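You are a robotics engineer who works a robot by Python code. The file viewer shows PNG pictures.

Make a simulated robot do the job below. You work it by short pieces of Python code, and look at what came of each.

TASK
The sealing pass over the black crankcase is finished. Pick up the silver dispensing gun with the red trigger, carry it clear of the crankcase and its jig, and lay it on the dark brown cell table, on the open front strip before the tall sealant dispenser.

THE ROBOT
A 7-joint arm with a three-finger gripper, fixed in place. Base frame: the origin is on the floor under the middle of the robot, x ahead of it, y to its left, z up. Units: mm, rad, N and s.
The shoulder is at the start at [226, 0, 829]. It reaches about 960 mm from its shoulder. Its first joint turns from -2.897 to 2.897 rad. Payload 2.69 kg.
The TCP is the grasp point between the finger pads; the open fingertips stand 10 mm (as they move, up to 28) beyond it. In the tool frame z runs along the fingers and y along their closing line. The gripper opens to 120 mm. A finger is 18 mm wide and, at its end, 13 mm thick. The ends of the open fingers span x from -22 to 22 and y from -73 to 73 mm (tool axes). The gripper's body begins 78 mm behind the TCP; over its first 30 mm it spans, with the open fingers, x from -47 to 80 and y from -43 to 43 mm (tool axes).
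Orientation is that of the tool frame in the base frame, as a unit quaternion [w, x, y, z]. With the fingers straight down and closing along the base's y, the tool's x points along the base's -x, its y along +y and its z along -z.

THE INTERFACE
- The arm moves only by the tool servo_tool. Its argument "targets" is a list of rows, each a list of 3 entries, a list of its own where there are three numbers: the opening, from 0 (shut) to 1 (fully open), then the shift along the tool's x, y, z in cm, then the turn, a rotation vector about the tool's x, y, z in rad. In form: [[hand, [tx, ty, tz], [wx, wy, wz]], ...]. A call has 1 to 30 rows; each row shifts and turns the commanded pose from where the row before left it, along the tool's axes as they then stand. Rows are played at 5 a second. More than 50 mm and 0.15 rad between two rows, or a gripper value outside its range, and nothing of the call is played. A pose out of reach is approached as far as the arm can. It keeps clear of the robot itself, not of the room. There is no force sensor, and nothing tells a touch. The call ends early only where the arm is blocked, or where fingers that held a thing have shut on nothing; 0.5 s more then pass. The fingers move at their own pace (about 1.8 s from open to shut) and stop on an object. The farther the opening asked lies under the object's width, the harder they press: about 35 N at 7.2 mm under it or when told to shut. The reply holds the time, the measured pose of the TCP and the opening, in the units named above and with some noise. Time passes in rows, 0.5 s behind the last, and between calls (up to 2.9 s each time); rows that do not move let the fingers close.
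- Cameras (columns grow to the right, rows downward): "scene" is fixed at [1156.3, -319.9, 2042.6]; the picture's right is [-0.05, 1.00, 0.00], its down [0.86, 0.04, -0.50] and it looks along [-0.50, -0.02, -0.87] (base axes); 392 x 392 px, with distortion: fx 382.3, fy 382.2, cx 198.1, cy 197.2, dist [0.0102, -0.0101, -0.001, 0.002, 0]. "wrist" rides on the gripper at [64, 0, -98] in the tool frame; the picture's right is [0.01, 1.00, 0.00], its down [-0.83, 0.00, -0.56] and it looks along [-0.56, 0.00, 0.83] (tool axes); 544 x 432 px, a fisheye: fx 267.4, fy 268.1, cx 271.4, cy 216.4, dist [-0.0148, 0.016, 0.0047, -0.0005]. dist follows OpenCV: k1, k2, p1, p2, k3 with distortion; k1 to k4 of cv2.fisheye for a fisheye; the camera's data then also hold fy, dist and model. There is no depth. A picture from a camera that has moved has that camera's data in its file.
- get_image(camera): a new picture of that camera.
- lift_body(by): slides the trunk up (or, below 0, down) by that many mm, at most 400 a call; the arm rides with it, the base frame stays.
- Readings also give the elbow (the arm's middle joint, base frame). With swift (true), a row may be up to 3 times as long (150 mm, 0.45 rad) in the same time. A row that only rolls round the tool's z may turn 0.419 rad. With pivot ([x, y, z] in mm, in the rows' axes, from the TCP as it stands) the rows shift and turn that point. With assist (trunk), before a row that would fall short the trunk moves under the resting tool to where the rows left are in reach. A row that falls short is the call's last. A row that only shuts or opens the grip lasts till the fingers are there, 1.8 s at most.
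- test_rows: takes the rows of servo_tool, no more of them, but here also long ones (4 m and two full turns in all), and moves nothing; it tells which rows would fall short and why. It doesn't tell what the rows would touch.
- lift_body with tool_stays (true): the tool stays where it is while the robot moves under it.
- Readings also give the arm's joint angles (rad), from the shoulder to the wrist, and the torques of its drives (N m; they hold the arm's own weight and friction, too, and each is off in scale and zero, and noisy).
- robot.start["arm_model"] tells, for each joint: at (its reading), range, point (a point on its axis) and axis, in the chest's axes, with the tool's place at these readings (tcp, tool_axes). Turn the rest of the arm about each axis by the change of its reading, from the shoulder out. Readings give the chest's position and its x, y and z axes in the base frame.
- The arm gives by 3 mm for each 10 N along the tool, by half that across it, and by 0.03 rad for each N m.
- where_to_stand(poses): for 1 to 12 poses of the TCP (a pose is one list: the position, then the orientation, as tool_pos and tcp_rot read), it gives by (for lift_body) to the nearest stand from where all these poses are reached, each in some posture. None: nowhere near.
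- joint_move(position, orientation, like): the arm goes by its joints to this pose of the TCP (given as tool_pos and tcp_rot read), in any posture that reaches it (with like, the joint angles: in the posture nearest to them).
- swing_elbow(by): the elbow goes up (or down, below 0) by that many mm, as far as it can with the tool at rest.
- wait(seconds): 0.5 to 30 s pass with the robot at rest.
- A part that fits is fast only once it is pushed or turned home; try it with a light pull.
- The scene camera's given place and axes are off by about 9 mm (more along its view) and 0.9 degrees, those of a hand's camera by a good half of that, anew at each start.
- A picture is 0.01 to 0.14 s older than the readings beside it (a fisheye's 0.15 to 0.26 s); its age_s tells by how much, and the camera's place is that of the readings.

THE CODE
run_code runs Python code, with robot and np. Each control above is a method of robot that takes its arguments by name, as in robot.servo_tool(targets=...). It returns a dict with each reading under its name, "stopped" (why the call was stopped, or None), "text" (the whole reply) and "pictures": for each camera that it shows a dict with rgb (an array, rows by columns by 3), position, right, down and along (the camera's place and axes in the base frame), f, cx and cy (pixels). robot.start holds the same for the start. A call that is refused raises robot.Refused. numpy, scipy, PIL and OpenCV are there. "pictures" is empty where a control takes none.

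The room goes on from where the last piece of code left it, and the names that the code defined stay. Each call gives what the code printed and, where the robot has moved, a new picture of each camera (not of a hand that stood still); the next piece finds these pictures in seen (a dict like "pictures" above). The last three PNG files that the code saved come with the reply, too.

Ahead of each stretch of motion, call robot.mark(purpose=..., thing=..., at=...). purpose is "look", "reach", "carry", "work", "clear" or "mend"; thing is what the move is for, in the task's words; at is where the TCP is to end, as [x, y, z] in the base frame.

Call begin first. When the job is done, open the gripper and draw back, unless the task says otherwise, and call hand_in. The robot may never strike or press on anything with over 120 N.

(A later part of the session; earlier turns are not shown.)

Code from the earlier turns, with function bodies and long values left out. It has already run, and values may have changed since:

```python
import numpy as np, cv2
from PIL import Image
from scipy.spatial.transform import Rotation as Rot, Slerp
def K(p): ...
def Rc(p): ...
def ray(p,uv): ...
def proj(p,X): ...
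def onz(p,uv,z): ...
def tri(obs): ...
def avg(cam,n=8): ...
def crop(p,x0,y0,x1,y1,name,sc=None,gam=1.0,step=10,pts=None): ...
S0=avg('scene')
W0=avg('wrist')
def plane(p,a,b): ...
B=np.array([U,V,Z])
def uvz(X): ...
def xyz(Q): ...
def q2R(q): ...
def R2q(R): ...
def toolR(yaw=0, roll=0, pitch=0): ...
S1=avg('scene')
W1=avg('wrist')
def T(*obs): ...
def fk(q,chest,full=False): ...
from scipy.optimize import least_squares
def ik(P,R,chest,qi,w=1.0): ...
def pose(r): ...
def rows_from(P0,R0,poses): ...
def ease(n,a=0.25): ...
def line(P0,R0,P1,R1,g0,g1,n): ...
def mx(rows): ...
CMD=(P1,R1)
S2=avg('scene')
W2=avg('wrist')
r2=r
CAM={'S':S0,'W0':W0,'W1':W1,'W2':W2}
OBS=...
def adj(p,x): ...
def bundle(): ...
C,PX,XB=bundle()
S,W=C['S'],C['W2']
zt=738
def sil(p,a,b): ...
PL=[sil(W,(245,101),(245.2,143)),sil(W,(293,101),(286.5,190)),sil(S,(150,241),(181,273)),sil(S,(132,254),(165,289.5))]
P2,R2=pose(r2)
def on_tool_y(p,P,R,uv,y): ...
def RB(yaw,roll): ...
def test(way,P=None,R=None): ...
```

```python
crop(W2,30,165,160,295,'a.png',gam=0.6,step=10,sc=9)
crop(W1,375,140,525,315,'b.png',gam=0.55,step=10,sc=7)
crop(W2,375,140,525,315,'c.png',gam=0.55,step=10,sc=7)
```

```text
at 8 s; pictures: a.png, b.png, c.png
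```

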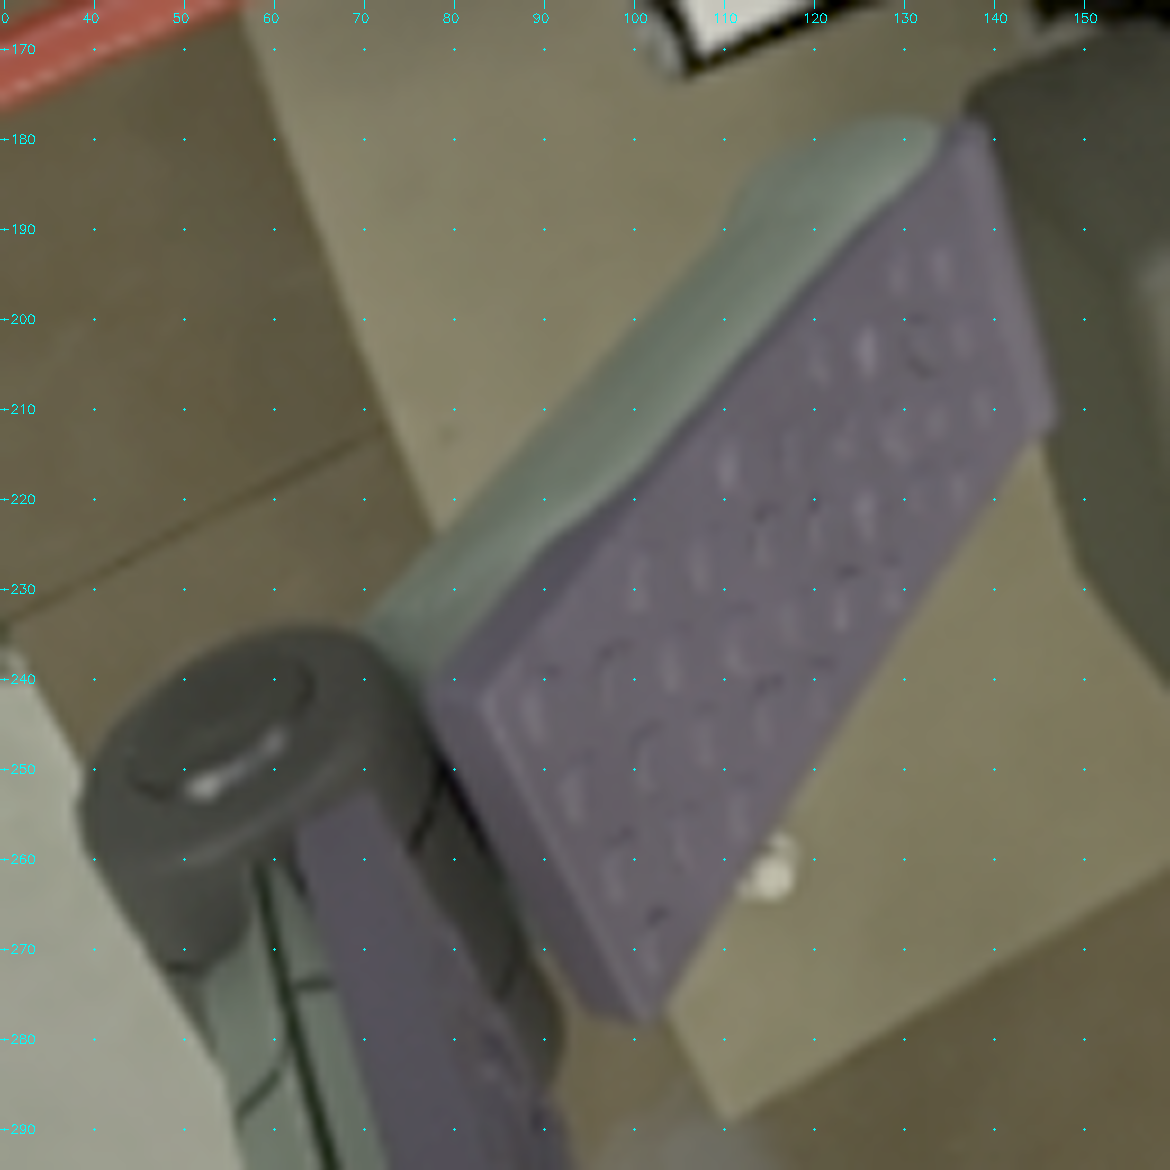

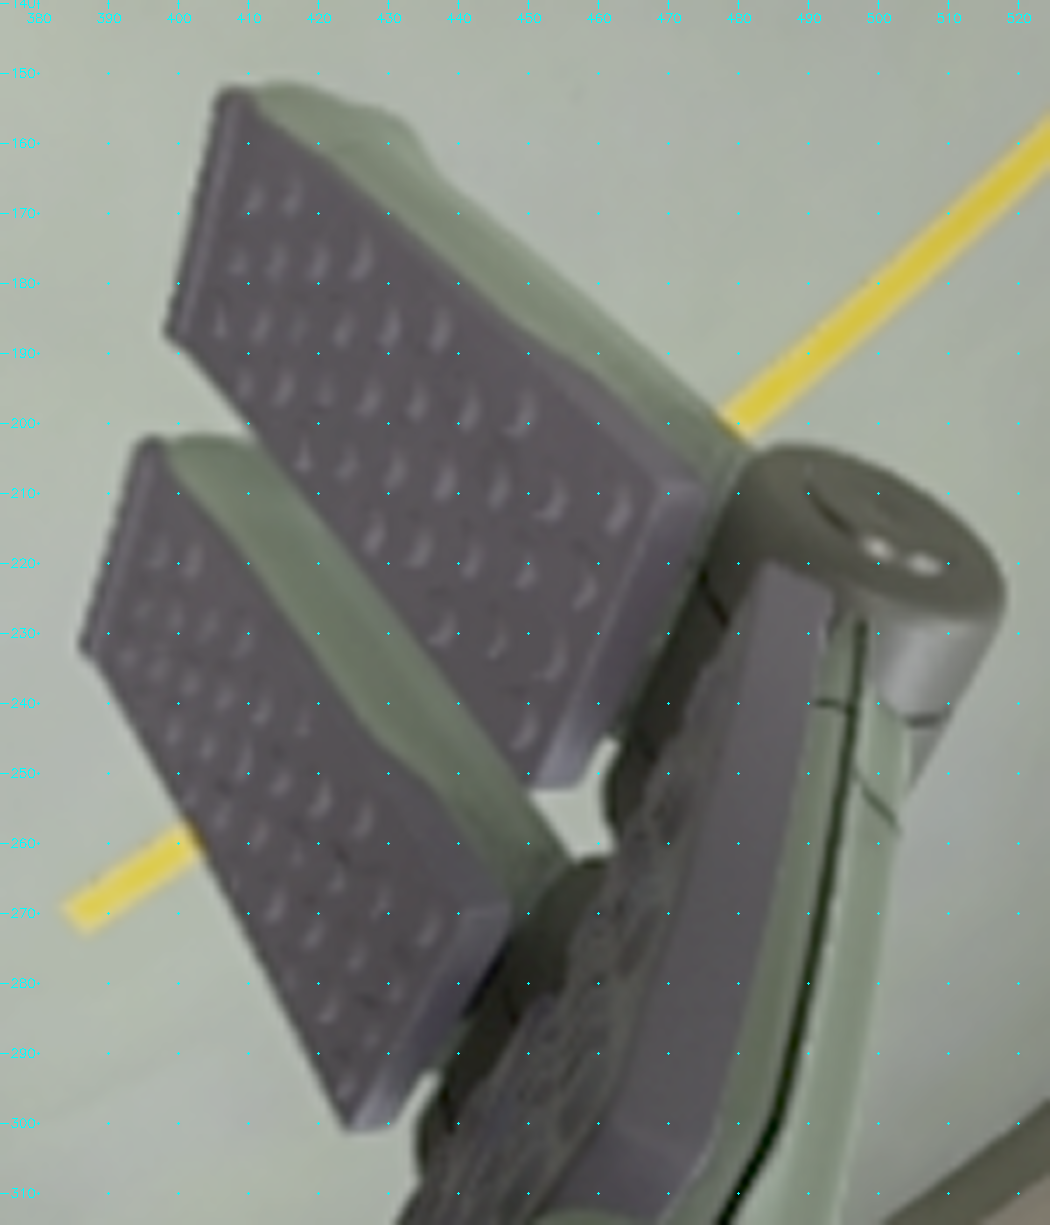

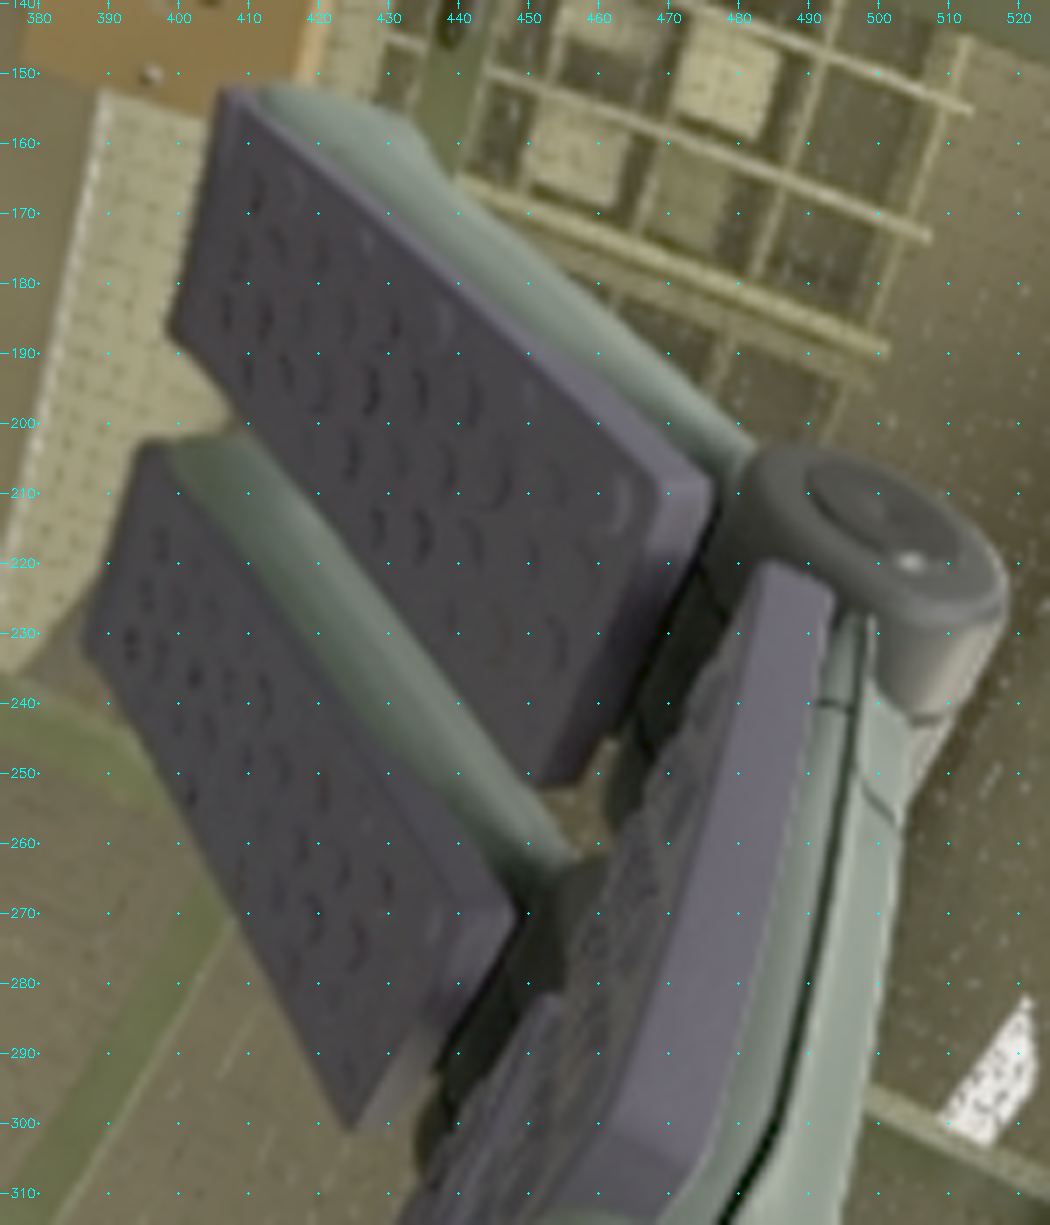

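```python
PADS=[((0,1,-1,0),(138.5,177.5)),((0,-1,-1,0),(147.3,211.5)),((0,-1,-1,1),(102.5,279)),((0,1,-1,1),(82.5,241.5)),
((13,1,1,0),(405.5,152)),((13,-1,1,0),(397.7,187.3)),((13,-1,1,1),(451.5,253)),((13,1,1,1),(469,209.5)),
((-13,1,1,0),(394.3,202)),((-13,-1,1,0),(385.5,232.5)),((-13,-1,1,1),(424.3,302)),((-13,1,1,1),(441.5,269.5))]
STIP=[(P2+R2@np.array(t),uv) for t,uv in [((-9,-60,10),(229,208)),((9,-60,10),(235.5,213)),((13,66,9),(207,217.7)),((-13,66,9),(197.7,207.7))]]
def bundle(verbose=True):
    names=list(OBS); wn=[c for c in CAM if c!='S']
    X0=np.array([tri([(CAM[c],uv) for c,uv in OBS[n].items()])[0] for n in names]); nc=16+6*len(wn)
    def cams(x):
        C={'S':adj(CAM['S'],x[:6])}
        for i,c in enumerate(wn): C[c]=adj(CAM[c],x[6:12]+x[16+6*i:22+6*i])
        return C
    sig=np.r_[[6,6,12,.01,.01,.01],[3.5,3.5,8,.006,.006,.006],[.5,.7,.7,10],np.tile([.5,.5,.5,.0015,.0015,.0015],len(wn))]
    hi=[i for i,n in enumerate(names) if n[0]=='h']
    def pad(x):
        w=adj(W2,x[6:12])
        return np.ravel([proj(w,P2+R2@np.array([a+b*(9+x[12]),c*(60+x[13]),10+x[14]-d*(48+x[15])]))-uv for (a,b,c,d),uv in PADS])
    def f(x):
        C=cams(x);X=x[nc:].reshape(-1,3)
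        res=[(proj(C[c],X[i])-uv)/(0.3 if n[0] in 'hsyr' else 0.7) for i,n in enumerate(names) for c,uv in OBS[n].items()]
        return np.r_[np.ravel(res),x[:nc]/sig,(X[hi,2]-X[hi,2].mean())/0.4,pad(x)/0.7,np.ravel([proj(C['S'],X_)-uv for X_,uv in STIP])/1.0]
    s=least_squares(f,np.r_[np.zeros(nc),X0.ravel()],x_scale=np.r_[sig,np.ones(X0.size)],loss='soft_l1',f_scale=2)
    cov=np.linalg.inv(s.jac.T@s.jac); sd=np.sqrt(np.diag(cov))[nc:].reshape(-1,3)
    C=cams(s.x);X=s.x[nc:].reshape(-1,3)
    print('cost',s.cost,'scene',s.x[:3],np.degrees(s.x[3:6]),'wrist',s.x[6:9],np.degrees(s.x[9:12]),'pad',s.x[12:16],'padres',np.abs(pad(s.x)).max(),[proj(C['S'],X_)-uv for X_,uv in STIP])
    if verbose:
      for i,n in enumerate(names): print(n,uvz(X[i]),sd[i],[round(float(np.linalg.norm(proj(C[c],X[i])-uv)),1) for c,uv in OBS[n].items()])
    return C,dict(zip(names,X)),s.x
C,PX,XB=bundle(); S,W=C['S'],C['W2']
for n,a,b in [('rear top -v+u',(130.5,218),(264,248)),('rear top +v-u',(127,245.5),(294,200)),
 ('bat top -v+u',(187.3,206.5),(171,253)),('bat top -v-u',(205.5,223.5),(157.5,194)),('bat top +v-u',(199.3,228.7),(180.5,184.5)),('bat top +v+u',(181,211.5),(190.5,243)),
 ('bat bot +v-u',(198.7,238.7),(156,166.5)),('bat bot -v-u',(205,233.5),(137,175)),
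 ('trig end',(178.3,249),(228,158)),('trig stem',(169.8,251),(238,162)),('ctl foot',(46.5,201),(192.5,284))]:
    print(n,T((S,a),(W,b)))
```

```text
cost 36.486052837040326 scene [ 5.1 -4.4 10.8] [ 0.4  0.1 -0.3] wrist [-0.1  6.   7.5] [0.4 0.  0.2] pad [-0.   1.6  0.2  0.4] padres 2.0546125447095847 [array([-0.9, -0.3]), array([-1.6,  0. ]), array([ 1.1, -0.6]), array([1. , 0.4])]
h1 [-435.7  752.  1191.2] [0.8 0.9 1.8] [0.2, 0.1]
h2 [-374.5  752.5 1191.2] [0.7 1.  1.8] [0.1, 0.0]
h3 [-333.   762.9 1191.2] [0.7 1.1 1.8] [0.0, 0.0]
h4 [-330.6  821.  1191.2] [0.8 1.4 1.8] [0.2, 0.1]
h5 [-375.2  835.8 1191.2] [0.9 1.3 1.8] [0.2, 0.1]
h6 [-436.6  835.2 1191.2] [1.1 1.1 1.8] [0.0, 0.0]
h7 [-171.9  852.6 1191.2] [1.1 2.4 1.8] [0.1, 0.1]
h8 [-295.2 1029.1 1191.3] [1.7 2.7 1.8] [0.0, 0.0]
h9 [-261.8 1018.8 1191.1] [1.6 2.9 1.8] [0.1, 0.1]
h10 [-438.3 1006.9 1191.4] [2.2 1.9 1.8] [0.3, 0.2]
h11 [-178.  1019.3 1191.2] [1.5 3.4 1.8] [0.1, 0.1]
h12 [-148.8 1078.1 1191.1] [1.7 4.  1.8] [0.2, 0.3]
h13 [-378.1 1092.1 1191.4] [2.4 2.7 1.8] [0.1, 0.2]
h14 [-439.1 1092.1 1191.5] [2.7 2.4 1.8] [0.3, 0.3]
ring [ 230.8 1019.6  744.7] [3.8 7.9 7.5] [0.0, 0.0]
bolt [-54.8 722.4 936.3] [4.2 4.4 8.1] [0.3, 0.2]
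bcorner [  5.1 685.8 935. ] [5.3 4.8 8.3] [0.0, 0.0]
cl2 [-406.5  634.   984. ] [0.9 1.3 2.5] [0.5, 0.5, 0.5]
cl1 [-305.4  634.7  984.5] [1.  1.5 2.6] [0.2, 0.3, 0.4]
sA [-407.8  870.  1246.5] [1.2 1.3 1.5] [0.2, 0.1]
sB [-373.2  869.9 1245.2] [1.1 1.4 1.5] [0.2, 0.1]
sC [-408.5  915.6 1249.2] [1.5 1.5 1.4] [0.0, 0.0]
sD [-373.6  916.1 1247.9] [1.4 1.7 1.5] [0.5, 0.2]
ybtn [-217.   880.  1243.9] [0.9 2.3 1.5] [0.0, 0.0]
boxj [-649.6  747.1  784.2] [2.8 1.9 3.1] [0.4, 0.2]
bc2 [-466.5  722.6  736.4] [3.6 6.5 8. ] [0.7, 1.0]
tc [-968.4  551.2  740. ] [7.3 3.6 7.1] [0.3, 0.4]
postf [-517.3  625.6  755.6] [3.1 4.7 8.1] [0.5, 0.8]
rear top -v+u ([-174.6, 871.0, 1230.2], [0.9, 0.9])
rear top +v-u ([-229.1, 920.7, 1238.2], [0.9, 0.9])
bat top -v+u ([-238.5, 748.3, 1223.4], [0.7, 0.7])
bat top -v-u ([-303.5, 748.3, 1227.3], [0.3, 0.3])
bat top +v-u ([-305.1, 769.5, 1230.9], [0.3, 0.3])
bat top +v+u ([-240.3, 769.9, 1227.0], [0.6, 0.6])
bat bot +v-u ([-306.8, 771.6, 1178.3], [0.8, 0.8])
bat bot -v-u ([-305.8, 750.2, 1177.0], [0.3, 0.3])
trig end ([-305.5, 835.2, 1215.8], [0.5, 0.5])
trig stem ([-294.8, 852.0, 1211.6], [0.4, 0.4])
ctl foot ([346.5, 972.6, 747.8], [2.0, 2.0])
at 8 s; pictures: none, as the robot has not moved
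```

```python
SH=uvz([225.7,0.2,1034])
def polar(az,rad,z): return np.array([SH[0]+rad*np.sin(np.radians(az)),SH[1]+rad*np.cos(np.radians(az)),z])
roll=26
Rg=RB(0,roll); a=uvz(Rg[:,2]); G=np.array([-271,816,1207.])-11*a
print(G,np.degrees(np.arctan2(G[0]-SH[0],G[1]-SH[1])),np.hypot(G[0]-SH[0],G[1]-SH[1]))
pre=[(G-70*a,Rg),(G,Rg),(G+[0,0,30],Rg),(G+[0,-12,58],Rg)]
for rad in [650,630]:
  for ky in [0,0.5,1]:
    way=pre+[(polar(az,rad,1275),RB(-ky*(az+10),roll)) for az in range(-5,50,5)]
    print(rad,ky,test(way))
```

```text
[-271.   811.2 1216.9] -9.688308051679703 661.1548402866894
650 0 would fall short: row 10, 11, 12, 13, 14, 15 (row 10: the arm would meet the robot's body; short by 47.0 mm and 0.0 rad; no clear posture reaches the last pose from here; it does with the tool turned by [-0.367, -0.367, 0.0] rad about the base axes; with assist the robot looks for a place from which the rows are in reach)
650 0.5 would fall short: row 10, 11, 12, 13, 14, 15 (row 10: the arm would meet the robot's body; short by 35.0 mm and 0.017 rad; no clear posture reaches the last pose from here; it does with the tool turned by [-0.244, -0.087, 0.0] rad about the base axes; with assist the robot looks for a place from which the rows are in reach)
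650 1 would fall short: row 10, 11, 12, 13, 14, 15 (row 10: the arm would meet the robot's body; short by 41.0 mm and 0.052 rad; no clear posture reaches the last pose from here; it does with the tool turned by [-0.209, -0.14, 0.087] rad about the base axes; with assist the robot looks for a place from which the rows are in reach)
630 0 would fall short: row 9, 10, 11, 12, 13, 14, 15 (row 9: the arm would meet the robot's body; short by 50.0 mm and 0.0 rad; no clear posture reaches the last pose from here; it does with the tool turned by [-0.244, -0.017, -0.087] rad about the base axes; with assist the robot looks for a place from which the rows are in reach)
630 0.5 would fall short: row 8, 9, 10, 11, 12, 13, 14, 15 (row 8: the arm would meet the robot's body; short by 14.0 mm and 0.017 rad; no clear posture reaches the last pose from here; it does with the tool turned by [-0.122, -0.209, 0.087] rad about the base axes; with assist the robot looks for a place from which the rows are in reach)
630 1 would fall short: row 8, 9, 10, 11, 12, 13, 14, 15 (row 8: the arm would meet the robot's body; short by 30.0 mm and 0.052 rad; another posture of the arm reaches the last pose; with assist the robot looks for a place from which the rows are in reach)
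at 8 s; pictures: scene, wrist
```

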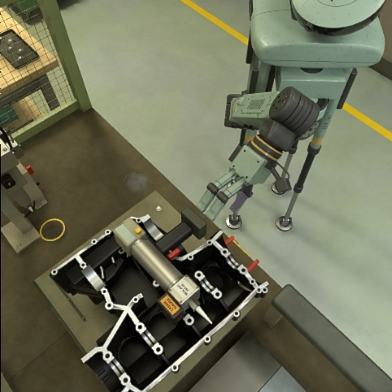

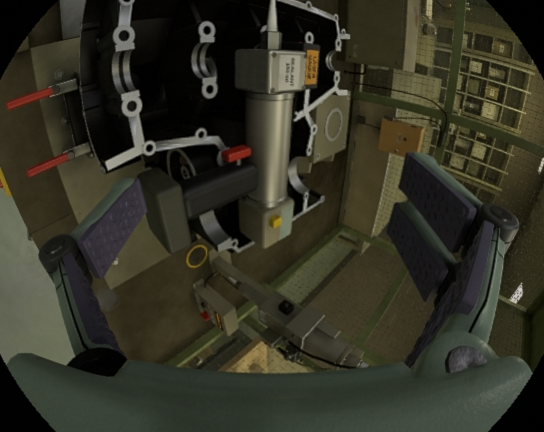

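```python
import time
def feas(Q,R):
    t=test([(Q,R)])
    if t.startswith('every'): return 'Y'
    if 'another posture' in t: return 'p'
    return '.'
CH=np.array(r2['chest position'])
t0=time.time()
# nearly straight arm, tool along the arm: maps joint 1 / joint 2 limits
for el in [34,30,25,20,15,10,5,0,-10]:
    out=[]
    for az in range(15,66,5):
        d=np.array([np.cos(np.radians(el))*np.sin(np.radians(az)),np.cos(np.radians(el))*np.cos(np.radians(az)),np.sin(np.radians(el))])
        R=RB(-az,50); Q=SH+715*d+235.4*uvz(R[:,2])
        out.append(feas(Q,R))
    print(el,' '.join(out),round(time.time()-t0))
    if time.time()-t0>100: break
crop(S1,220,0,392,240,'a.png',gam=0.7,step=10,sc=5)
```

```text
34 Y Y Y Y Y Y Y p p p . 3
30 Y Y Y Y Y Y Y Y Y Y Y 5
25 Y Y Y Y Y Y Y Y Y Y Y 7
20 Y Y Y Y Y Y Y Y Y Y Y 9
15 Y Y Y Y Y Y Y Y Y Y Y 12
10 Y Y Y Y Y Y Y Y Y Y p 14
5 Y Y Y Y Y Y Y Y Y Y p 16
0 Y Y Y Y Y Y Y Y Y Y p 19
-10 Y Y Y Y Y Y Y Y Y p p 22
at 8 s; pictures: scene, wrist, a.png
```

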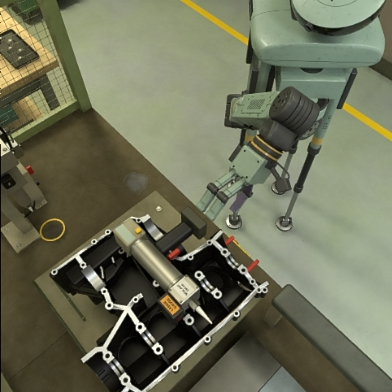

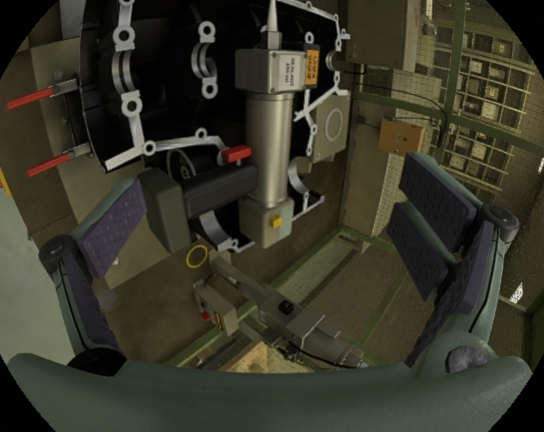

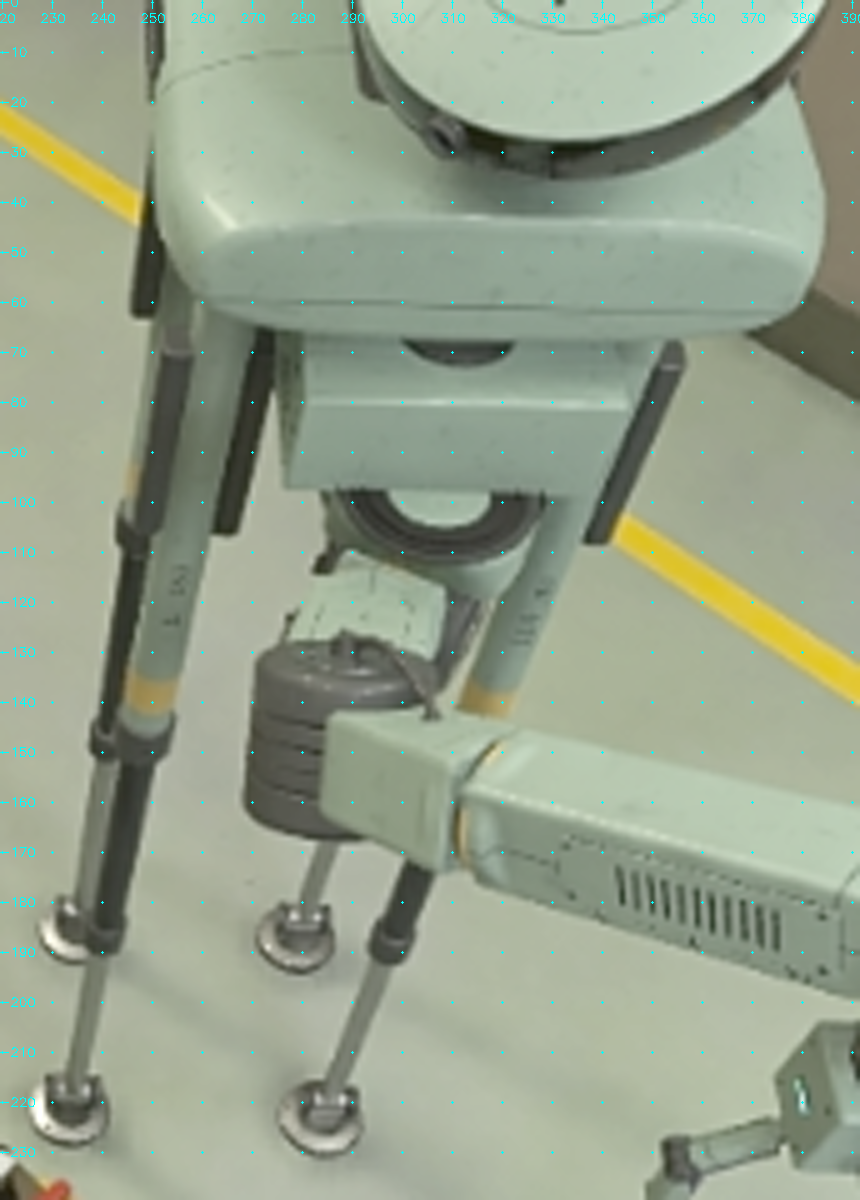

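```python
import re
t0=time.time()
for roll2 in [26,30,35,40]:
  for z in [1255,1275]:
    for rad in [640,660,680,700]:
        R=RB(-20,roll2); Wp=polar(20,rad,z)-235.4*uvz(R[:,2])-SH
        if np.linalg.norm(Wp)>724: continue
        way=pre[:3]+[(polar(az,rad,z),RB(-(az+5),roll2)) for az in range(-5,50,5)]
        q,e=ik(xyz(polar(20,rad,z)),R,CH,np.array([1.2,2.1,-1.1,.5,-1.9,1.8,0.5]),1)
        print(roll2,z,rad,'d',round(np.linalg.norm(Wp)),'el',round(np.degrees(np.arcsin(Wp[2]/np.linalg.norm(Wp))),1),np.round(q,2).tolist(),test(way)[:170])
print(time.time()-t0)
```

```text
26 1255 640 d 689 el 38.9 [1.57, 2.06, -0.97, 0.81, -1.82, 1.92, 0.4] would fall short: row 8, 9, 10, 11, 12, 13, 14 (row 8: the arm would meet the robot's body; short by 5.0 mm and 0.0 rad; another posture of the arm reaches the last pose;
26 1255 660 d 705 el 37.8 [1.48, 2.09, -1.02, 0.65, -1.84, 1.88, 0.32] would fall short: row 10, 11, 12, 13, 14 (row 10: the arm would meet the robot's body; short by 28.0 mm and 0.035 rad; another posture of the arm reaches the last pose; w
26 1255 680 d 721 el 36.9 [1.33, 2.14, -1.1, 0.36, -1.89, 1.82, 0.17] would fall short: row 10, 11, 12, 13, 14 (row 10: the arm would meet the robot's body; short by 49.0 mm and 0.07 rad; no clear posture reaches the last pose from here; it
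26 1275 640 d 702 el 40.1 [1.51, 2.12, -0.99, 0.68, -1.83, 1.92, 0.34] would fall short: row 8, 9, 10, 11, 12, 13, 14 (row 8: the arm would meet the robot's body; short by 35.0 mm and 0.052 rad; another posture of the arm reaches the last po
26 1275 660 d 718 el 39.1 [1.39, 2.15, -1.04, 0.45, -1.89, 1.88, 0.22] would fall short: row 8, 10, 11, 12, 13, 14 (row 8: the arm would meet the robot's body; short by 9.0 mm and 0.017 rad; no clear posture reaches the last pose from here; 
30 1255 640 d 673 el 39.1 [1.63, 2.02, -0.93, 0.94, -1.83, 1.88, 0.46] would fall short: row 14 (row 14: the arm would meet the robot's body; short by 30.0 mm and 0.052 rad; another posture of the arm reaches the last pose; with assist the r
30 1255 660 d 689 el 38.1 [1.57, 2.05, -0.98, 0.82, -1.85, 1.84, 0.4] every row is in reach
30 1255 680 d 705 el 37.1 [1.48, 2.08, -1.03, 0.65, -1.87, 1.8, 0.31] every row is in reach
30 1255 700 d 721 el 36.1 [1.34, 2.13, -1.1, 0.36, -1.91, 1.74, 0.17] would fall short: row 9, 11, 12, 13, 14 (row 9: the arm would meet the robot's body; short by 6.0 mm and 0.017 rad; no clear posture reaches the last pose from here; it d
30 1275 640 d 686 el 40.4 [1.58, 2.07, -0.95, 0.84, -1.83, 1.88, 0.41] would fall short: row 9, 10, 11, 12, 13, 14 (row 9: the arm would meet the robot's body; short by 43.0 mm and 0.052 rad; another posture of the arm reaches the last pose;
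30 1275 660 d 701 el 39.4 [1.51, 2.1, -1.0, 0.69, -1.85, 1.84, 0.34] would fall short: row 11, 12, 13, 14 (row 11: the arm would meet the robot's body; short by 47.0 mm and 0.07 rad; another posture of the arm reaches the last pose; with a
30 1275 680 d 717 el 38.3 [1.39, 2.14, -1.07, 0.46, -1.88, 1.79, 0.22] would fall short: row 9, 11, 12, 13, 14 (row 9: the arm would meet the robot's body; short by 60.0 mm and 0.087 rad; no clear posture reaches the last pose from here; it 
35 1255 640 d 653 el 39.3 [1.68, 1.98, -0.9, 1.09, -1.86, 1.83, 0.52] every row is in reach
35 1255 660 d 668 el 38.2 [1.64, 2.0, -0.94, 0.98, -1.87, 1.79, 0.47] every row is in reach
35 1255 680 d 684 el 37.2 [1.58, 2.02, -0.98, 0.86, -1.88, 1.75, 0.41] every row is in reach
35 1255 700 d 700 el 36.2 [1.51, 2.05, -1.02, 0.7, -1.89, 1.71, 0.33] every row is in reach
35 1275 640 d 666 el 40.7 [1.65, 2.03, -0.9, 1.0, -1.86, 1.83, 0.48] every row is in reach
35 1275 660 d 681 el 39.6 [1.6, 2.05, -0.95, 0.88, -1.87, 1.8, 0.42] every row is in reach
35 1275 680 d 697 el 38.5 [1.53, 2.07, -0.99, 0.74, -1.88, 1.75, 0.35] every row is in reach
35 1275 700 d 712 el 37.5 [1.43, 2.11, -1.05, 0.55, -1.9, 1.71, 0.26] would fall short: row 11, 12, 13, 14 (row 11: the arm would meet the robot's body; short by 10.0 mm and 0.017 rad; no clear posture reaches the last pose from here; it do
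40 1255 640 d 632 el 39.4 [1.73, 1.93, -0.87, 1.21, -1.9, 1.78, 0.57] every row is in reach
40 1255 660 d 648 el 38.3 [1.69, 1.95, -0.91, 1.12, -1.91, 1.74, 0.52] every row is in reach
40 1255 680 d 664 el 37.2 [1.65, 1.97, -0.94, 1.01, -1.91, 1.7, 0.47] every row is in reach
40 1255 700 d 680 el 36.2 [1.6, 2.0, -0.98, 0.89, -1.92, 1.66, 0.42] every row is in reach
40 1275 640 d 645 el 40.8 [1.71, 1.98, -0.87, 1.13, -1.89, 1.79, 0.53] every row is in reach
40 1275 660 d 661 el 39.6 [1.67, 2.0, -0.91, 1.04, -1.9, 1.75, 0.49] every row is in reach
40 1275 680 d 676 el 38.6 [1.62, 2.02, -0.95, 0.92, -1.91, 1.71, 0.43] every row is in reach
40 1275 700 d 692 el 37.5 [1.55, 2.05, -0.99, 0.79, -1.91, 1.66, 0.37] every row is in reach
12.222949981689453
at 8 s; pictures: scene, wrist
```

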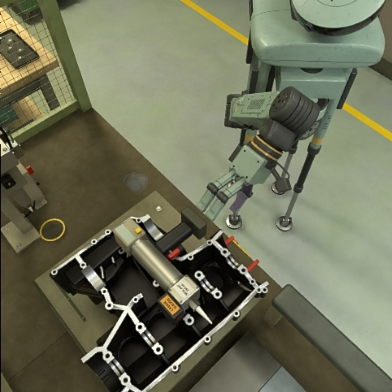

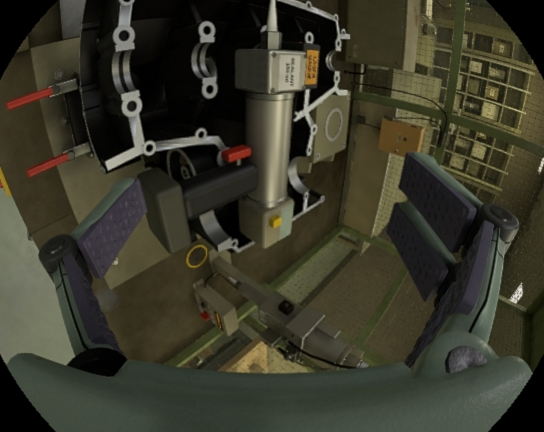

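```python
print('handle edges',uvz(onz(S,[(155,242),(183,221.7),(162.5,249.5),(189.5,228)],1224)))
print('handle edges W',uvz(onz(W,[(255,188.5),(192,219),(252,168),(186,197)],1224)))
def gunframe(x): # origin uvz, pitch (about v), roll (about u), yaw
    return np.array(x[:3]),Rot.from_euler('yxz',x[3:6],degrees=True).as_matrix()
GX=[-272,895,1214,3.2,3.8,0.3]
BOX={'front':((-141,-97),(-27.5,27.5),(-27,27)),'rear':((42,98),(-26,26),(-26,26)),'laser':((-149,-101),(28,56),(-22,22)),
'handle':((-16,14),(-124,-22),(-18,18)),'bat':((-35,35),(-149,-124),(-26,26)),'trig':((-37,-27),(-61,-27),(-9,9))}
def draw(p,GX,x0,y0,x1,y1,name,sc,gam=0.6,extra=None):
    O,Rg_=gunframe(GX)
    im=(255*(p['rgb'][y0:y1,x0:x1]/255.)**gam).astype(np.uint8); im=cv2.resize(im,None,fx=sc,fy=sc,interpolation=cv2.INTER_CUBIC)
    import itertools
    for n,b in BOX.items():
        cs=list(itertools.product(*b))
        for i,c in enumerate(cs):
            for d in cs[i+1:]:
                if sum(np.array(c)!=np.array(d))==1:
                    L=np.linspace(c,d,8)@Rg_.T+O; uv=(proj(p,xyz(L))-[x0,y0]+.5)*sc
                    cv2.polylines(im,[uv.round().astype(np.int32)],False,(0,255,255),1,cv2.LINE_AA)
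    for L in extra or []:
        uv=(proj(p,L)-[x0,y0]+.5)*sc; cv2.polylines(im,[uv.round().astype(np.int32)],True,(255,0,255),1,cv2.LINE_AA)
    Image.fromarray(im).save(name)
draw(W,GX,120,20,340,270,'a.png',5); draw(S,GX,100,195,230,335,'b.png',9)
crop(W2,130,120,270,260,'c.png',gam=0.45,step=10,sc=9)
```

```text
handle edges [[-259.8  865.9 1224. ]
 [-263.5  783.7 1224. ]
 [-285.7  864.8 1224. ]
 [-286.2  783.2 1224. ]]
handle edges W [[-261.4  864.5 1224. ]
 [-262.3  778.4 1224. ]
 [-287.8  860.9 1224. ]
 [-287.3  776.3 1224. ]]
at 8 s; pictures: a.png, b.png, c.png
```

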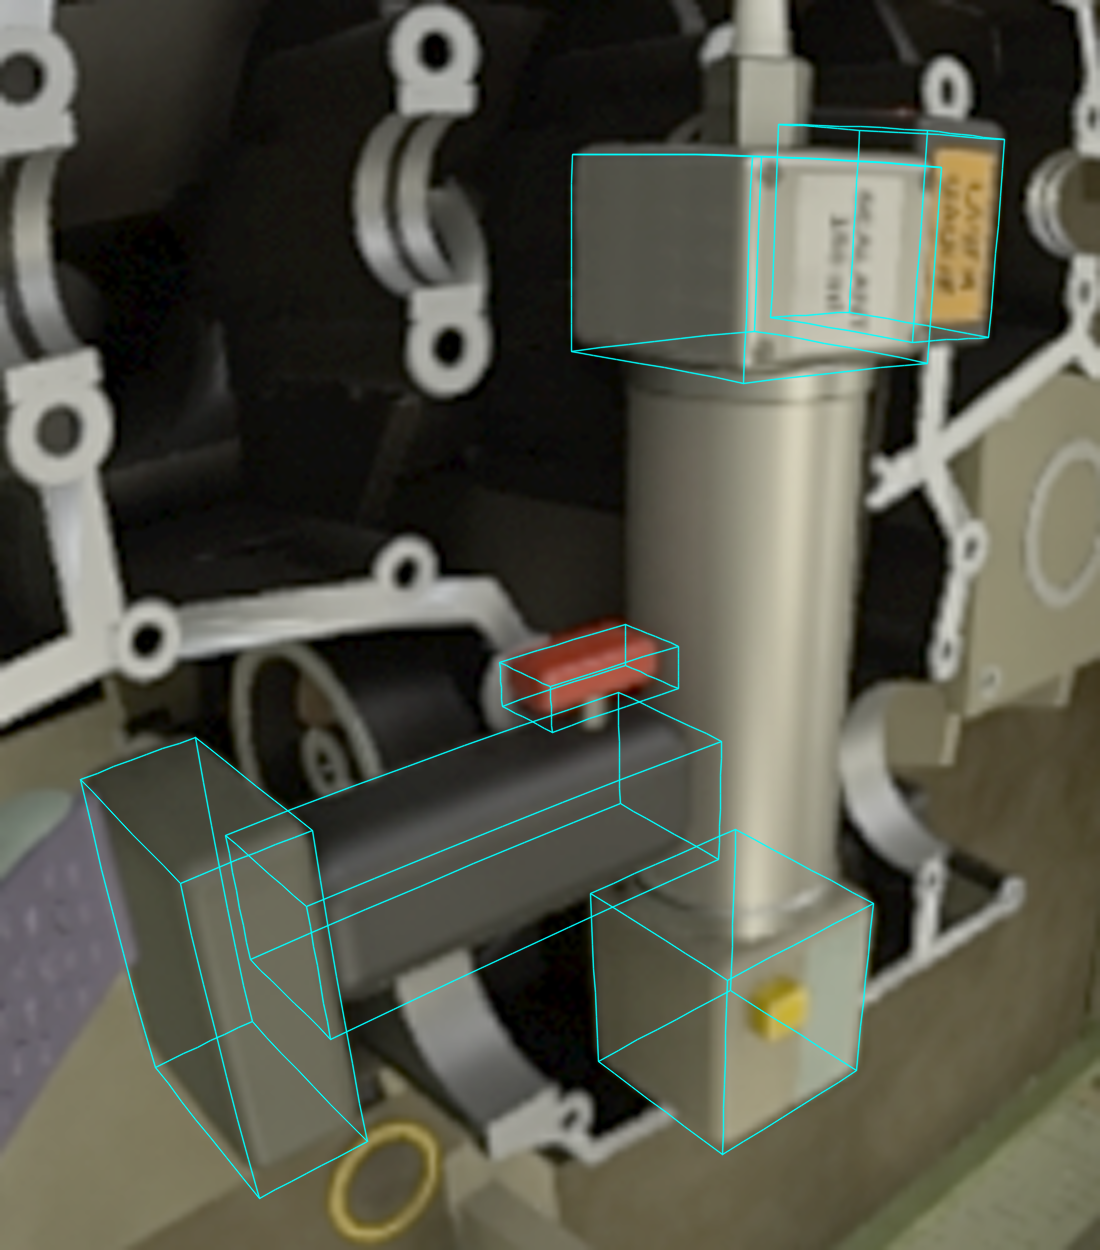

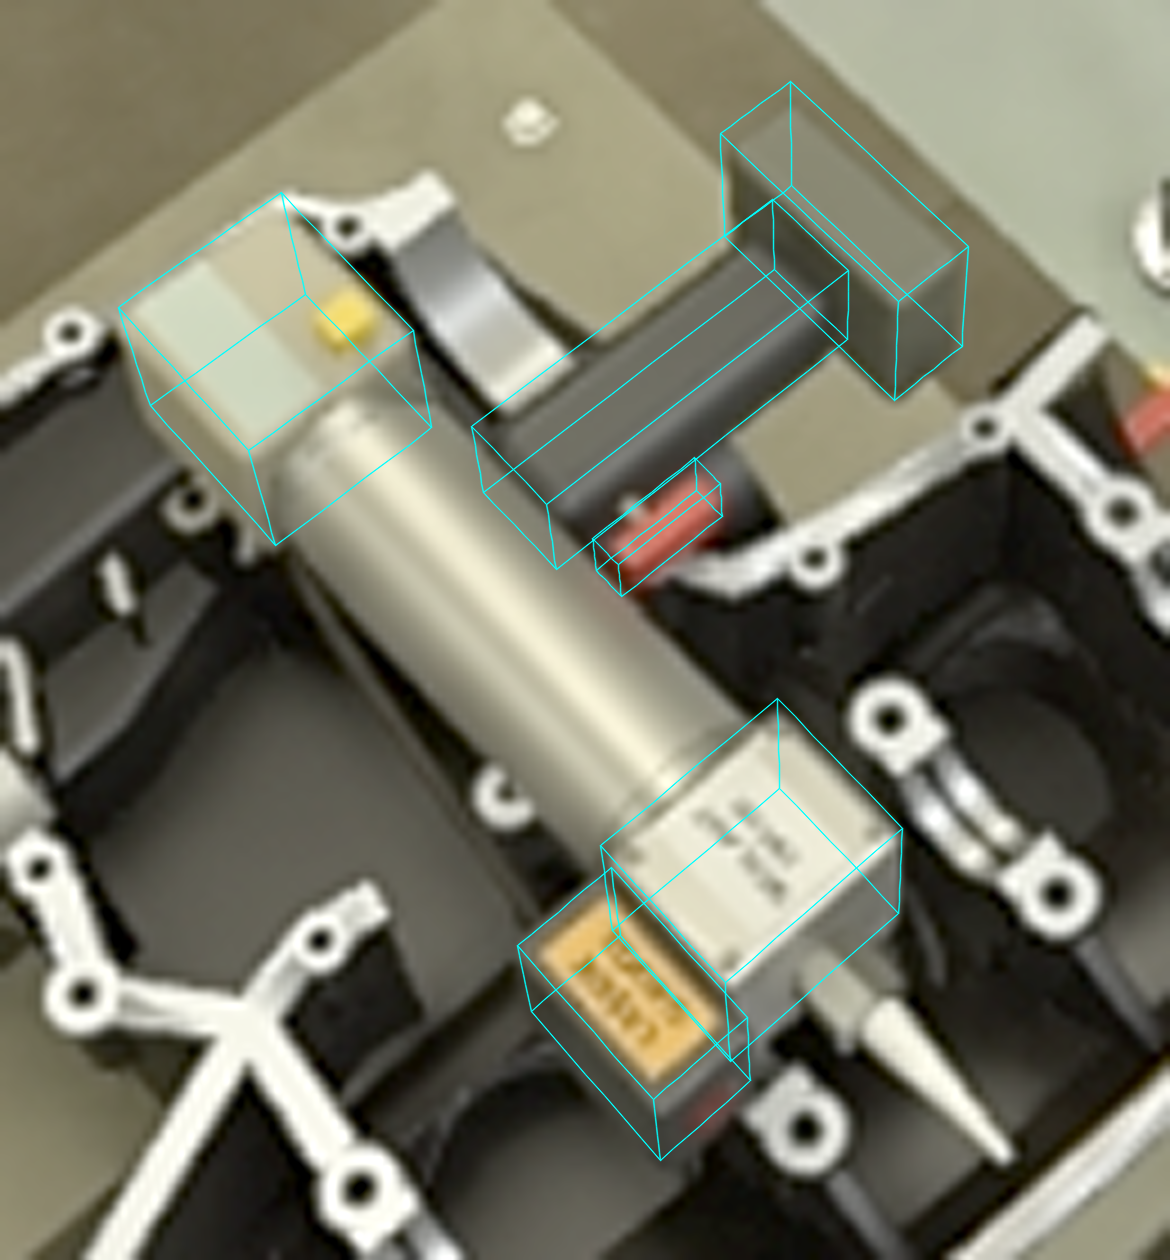

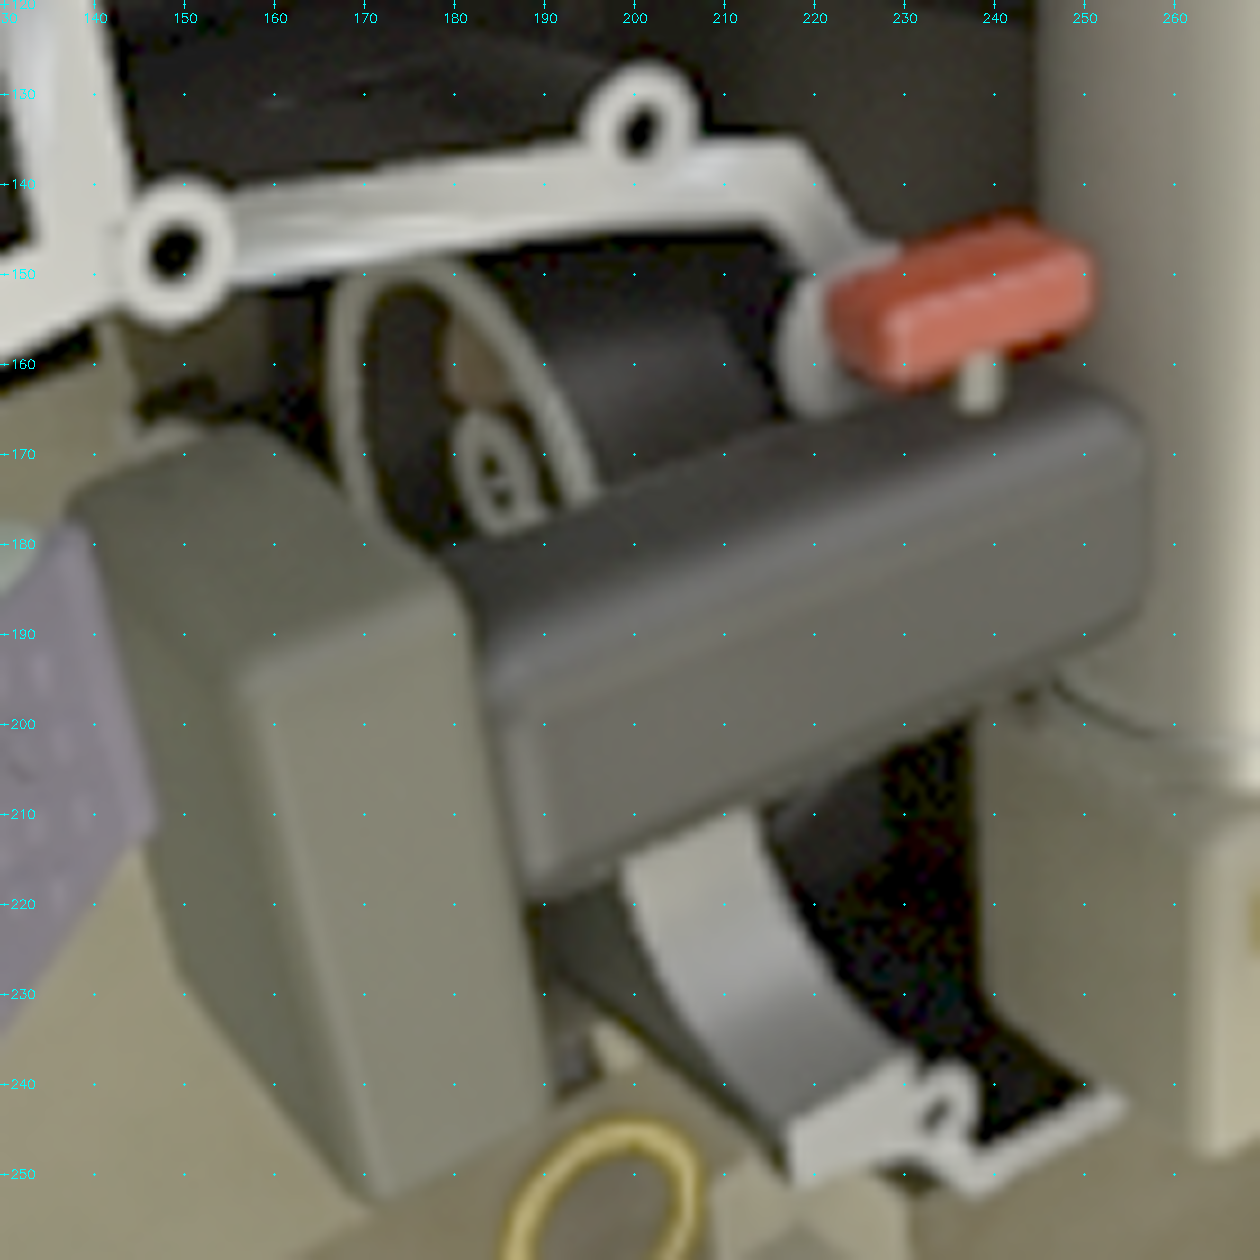

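```python
BOX['handle']=((-16,14),(-124,-22),(-14.5,14.5)); BOX['trig']=((-37,-28),(-60,-28),(-7,7)); BOX['bat']=((-35,35),(-149,-125),(-26,26)); BOX['front']=((-142,-98),(-27.5,27.5),(-27,27))
def grasp(GX,rr=26,xc=-73.4,ztip=-22,tip=27.5,uc=-1):
    O,Rg_=gunframe(GX); c,s_=np.cos(np.radians(rr)),np.sin(np.radians(rr))
    Rt=np.array([[0,c,s_],[1,0,0],[0,s_,-c]]).T   # tool axes in gun frame
    pt=Rt@np.array([xc,uc,ztip-tip])
    return O+Rg_@pt,B.T@Rg_@Rt,pt,Rt
G,Rg,ptg,Rtg=grasp(GX); a=uvz(Rg[:,2]); print(G,a*100,np.linalg.det(Rg),ptg)
def tool_for_gun(gx):
    O,R_=gunframe(gx); return O+R_@ptg,B.T@R_@Rtg
pre=[(G-80*a,Rg),(G,Rg),(G+[0,0,25],Rg),(G+[0,0,52],RB(0,37))]
for (ut,vt,yaw) in [(340,690,0),(320,690,0),(340,700,-15),(340,700,-30),(320,720,0),(360,700,0)]:
    F=np.array([ut,vt,782.]); az1=np.degrees(np.arctan2(F[0]-SH[0],F[1]-SH[1])); rad1=np.hypot(*(F-SH)[:2])
    way=list(pre)
    for az in np.linspace(-5,30,8): way.append((polar(az,660,1272),RB(yaw*(az+10)/(az1+10),38)))
    way+=[(polar(35,670,1262),RB(yaw*.85,38)),(polar(40,685,1235),RB(yaw*.95,37)),(polar(az1,700,1180),RB(yaw,35))]
    for s_ in np.linspace(.1,1,10): way.append((polar(az1,700+(rad1-700)*min(1,s_*1.5),1180+(782-1180)*s_),RB(yaw,35-9*min(1,s_*1.3))))
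    print(ut,vt,yaw,len(way),test(way))
```

```text
[-271.8  806.7 1220.5] [ -5.3  49.7 -86.6] 1.000000000000001 [ -1.  -87.7  12.3]
340 690 0 25 every row is in reach
320 690 0 25 every row is in reach
340 700 -15 25 every row is in reach
340 700 -30 25 every row is in reach
320 720 0 25 every row is in reach
360 700 0 25 every row is in reach
at 8 s; pictures: scene, wrist
```

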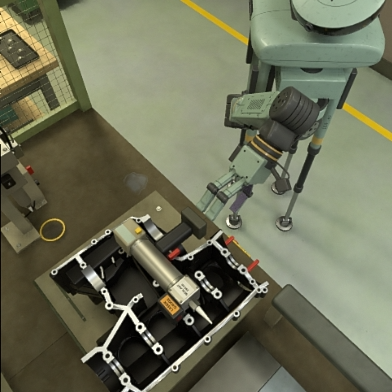

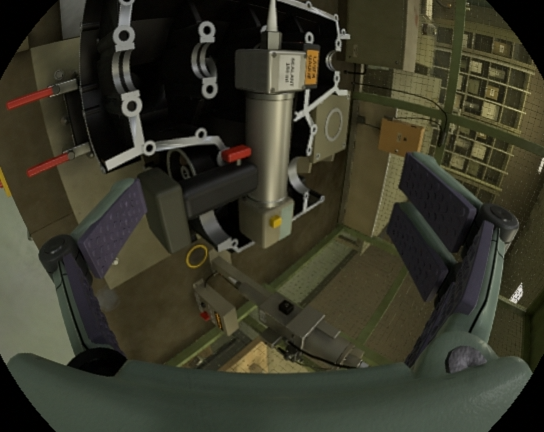

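```python
Pp=xyz(G-72*a)
ps=line(CMD[0],CMD[1],Pp,Rg,1,0.45,14); rows=rows_from(*CMD,ps); print(mx(rows))
low=[min((P+R@np.array([x,sy*(60*g+13+8),28]))[2] for x in(-22,22) for sy in(-1,1)) for g,P,R in ps]; print(np.round(low))
t=robot.test_rows(targets=rows)['text']; print(t)
if t.startswith('every') and mx(rows)[1]<0.15 and min(low)>1240:
    robot.mark(purpose="reach",thing="silver dispensing gun",at=xyz(G).tolist())
    r=robot.servo_tool(targets=rows); print(r['text']); CMD=(Pp,Rg); r3=r
    S3=avg('scene'); W3=avg('wrist')
    draw(adj(W3,XB[6:12]),GX,0,0,544,432,'a.png',3)
```

```text
(np.float64(9.4485880125573), np.float64(0.14130123357940355))
[1275. 1272. 1268. 1265. 1262. 1260. 1258. 1257. 1256. 1254. 1253. 1252.
 1247. 1245.]
every row is in reach
time: 11.6
tool_pos: [734.7, -356.1, 1282.7]
tcp_rot: [0.073, 0.891, -0.372, 0.25]
finger_gap: 55.3
joint angles: [1.021, 2.016, -0.778, 0.908, -2.032, 2.012, 0.588]
joint torques: [-0.07, 18.15, 7.12, 1.35, -0.31, -0.93, -0.1]
elbow: [408.0, -256.4, 1209.6]
joints allow a turn about the tool's z of: [2.269, -3.491]
trunk travel left (down, up): [-611.0, 2.0]
chest position: [125.7, 0.3, 1034.3]
chest axes: [[1.0, 0.0, 0.0001], [0.0, 1.0, -0.0001], [-0.0001, 0.0001, 1.0]]
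at 12 s; pictures: scene, wrist, a.png
```

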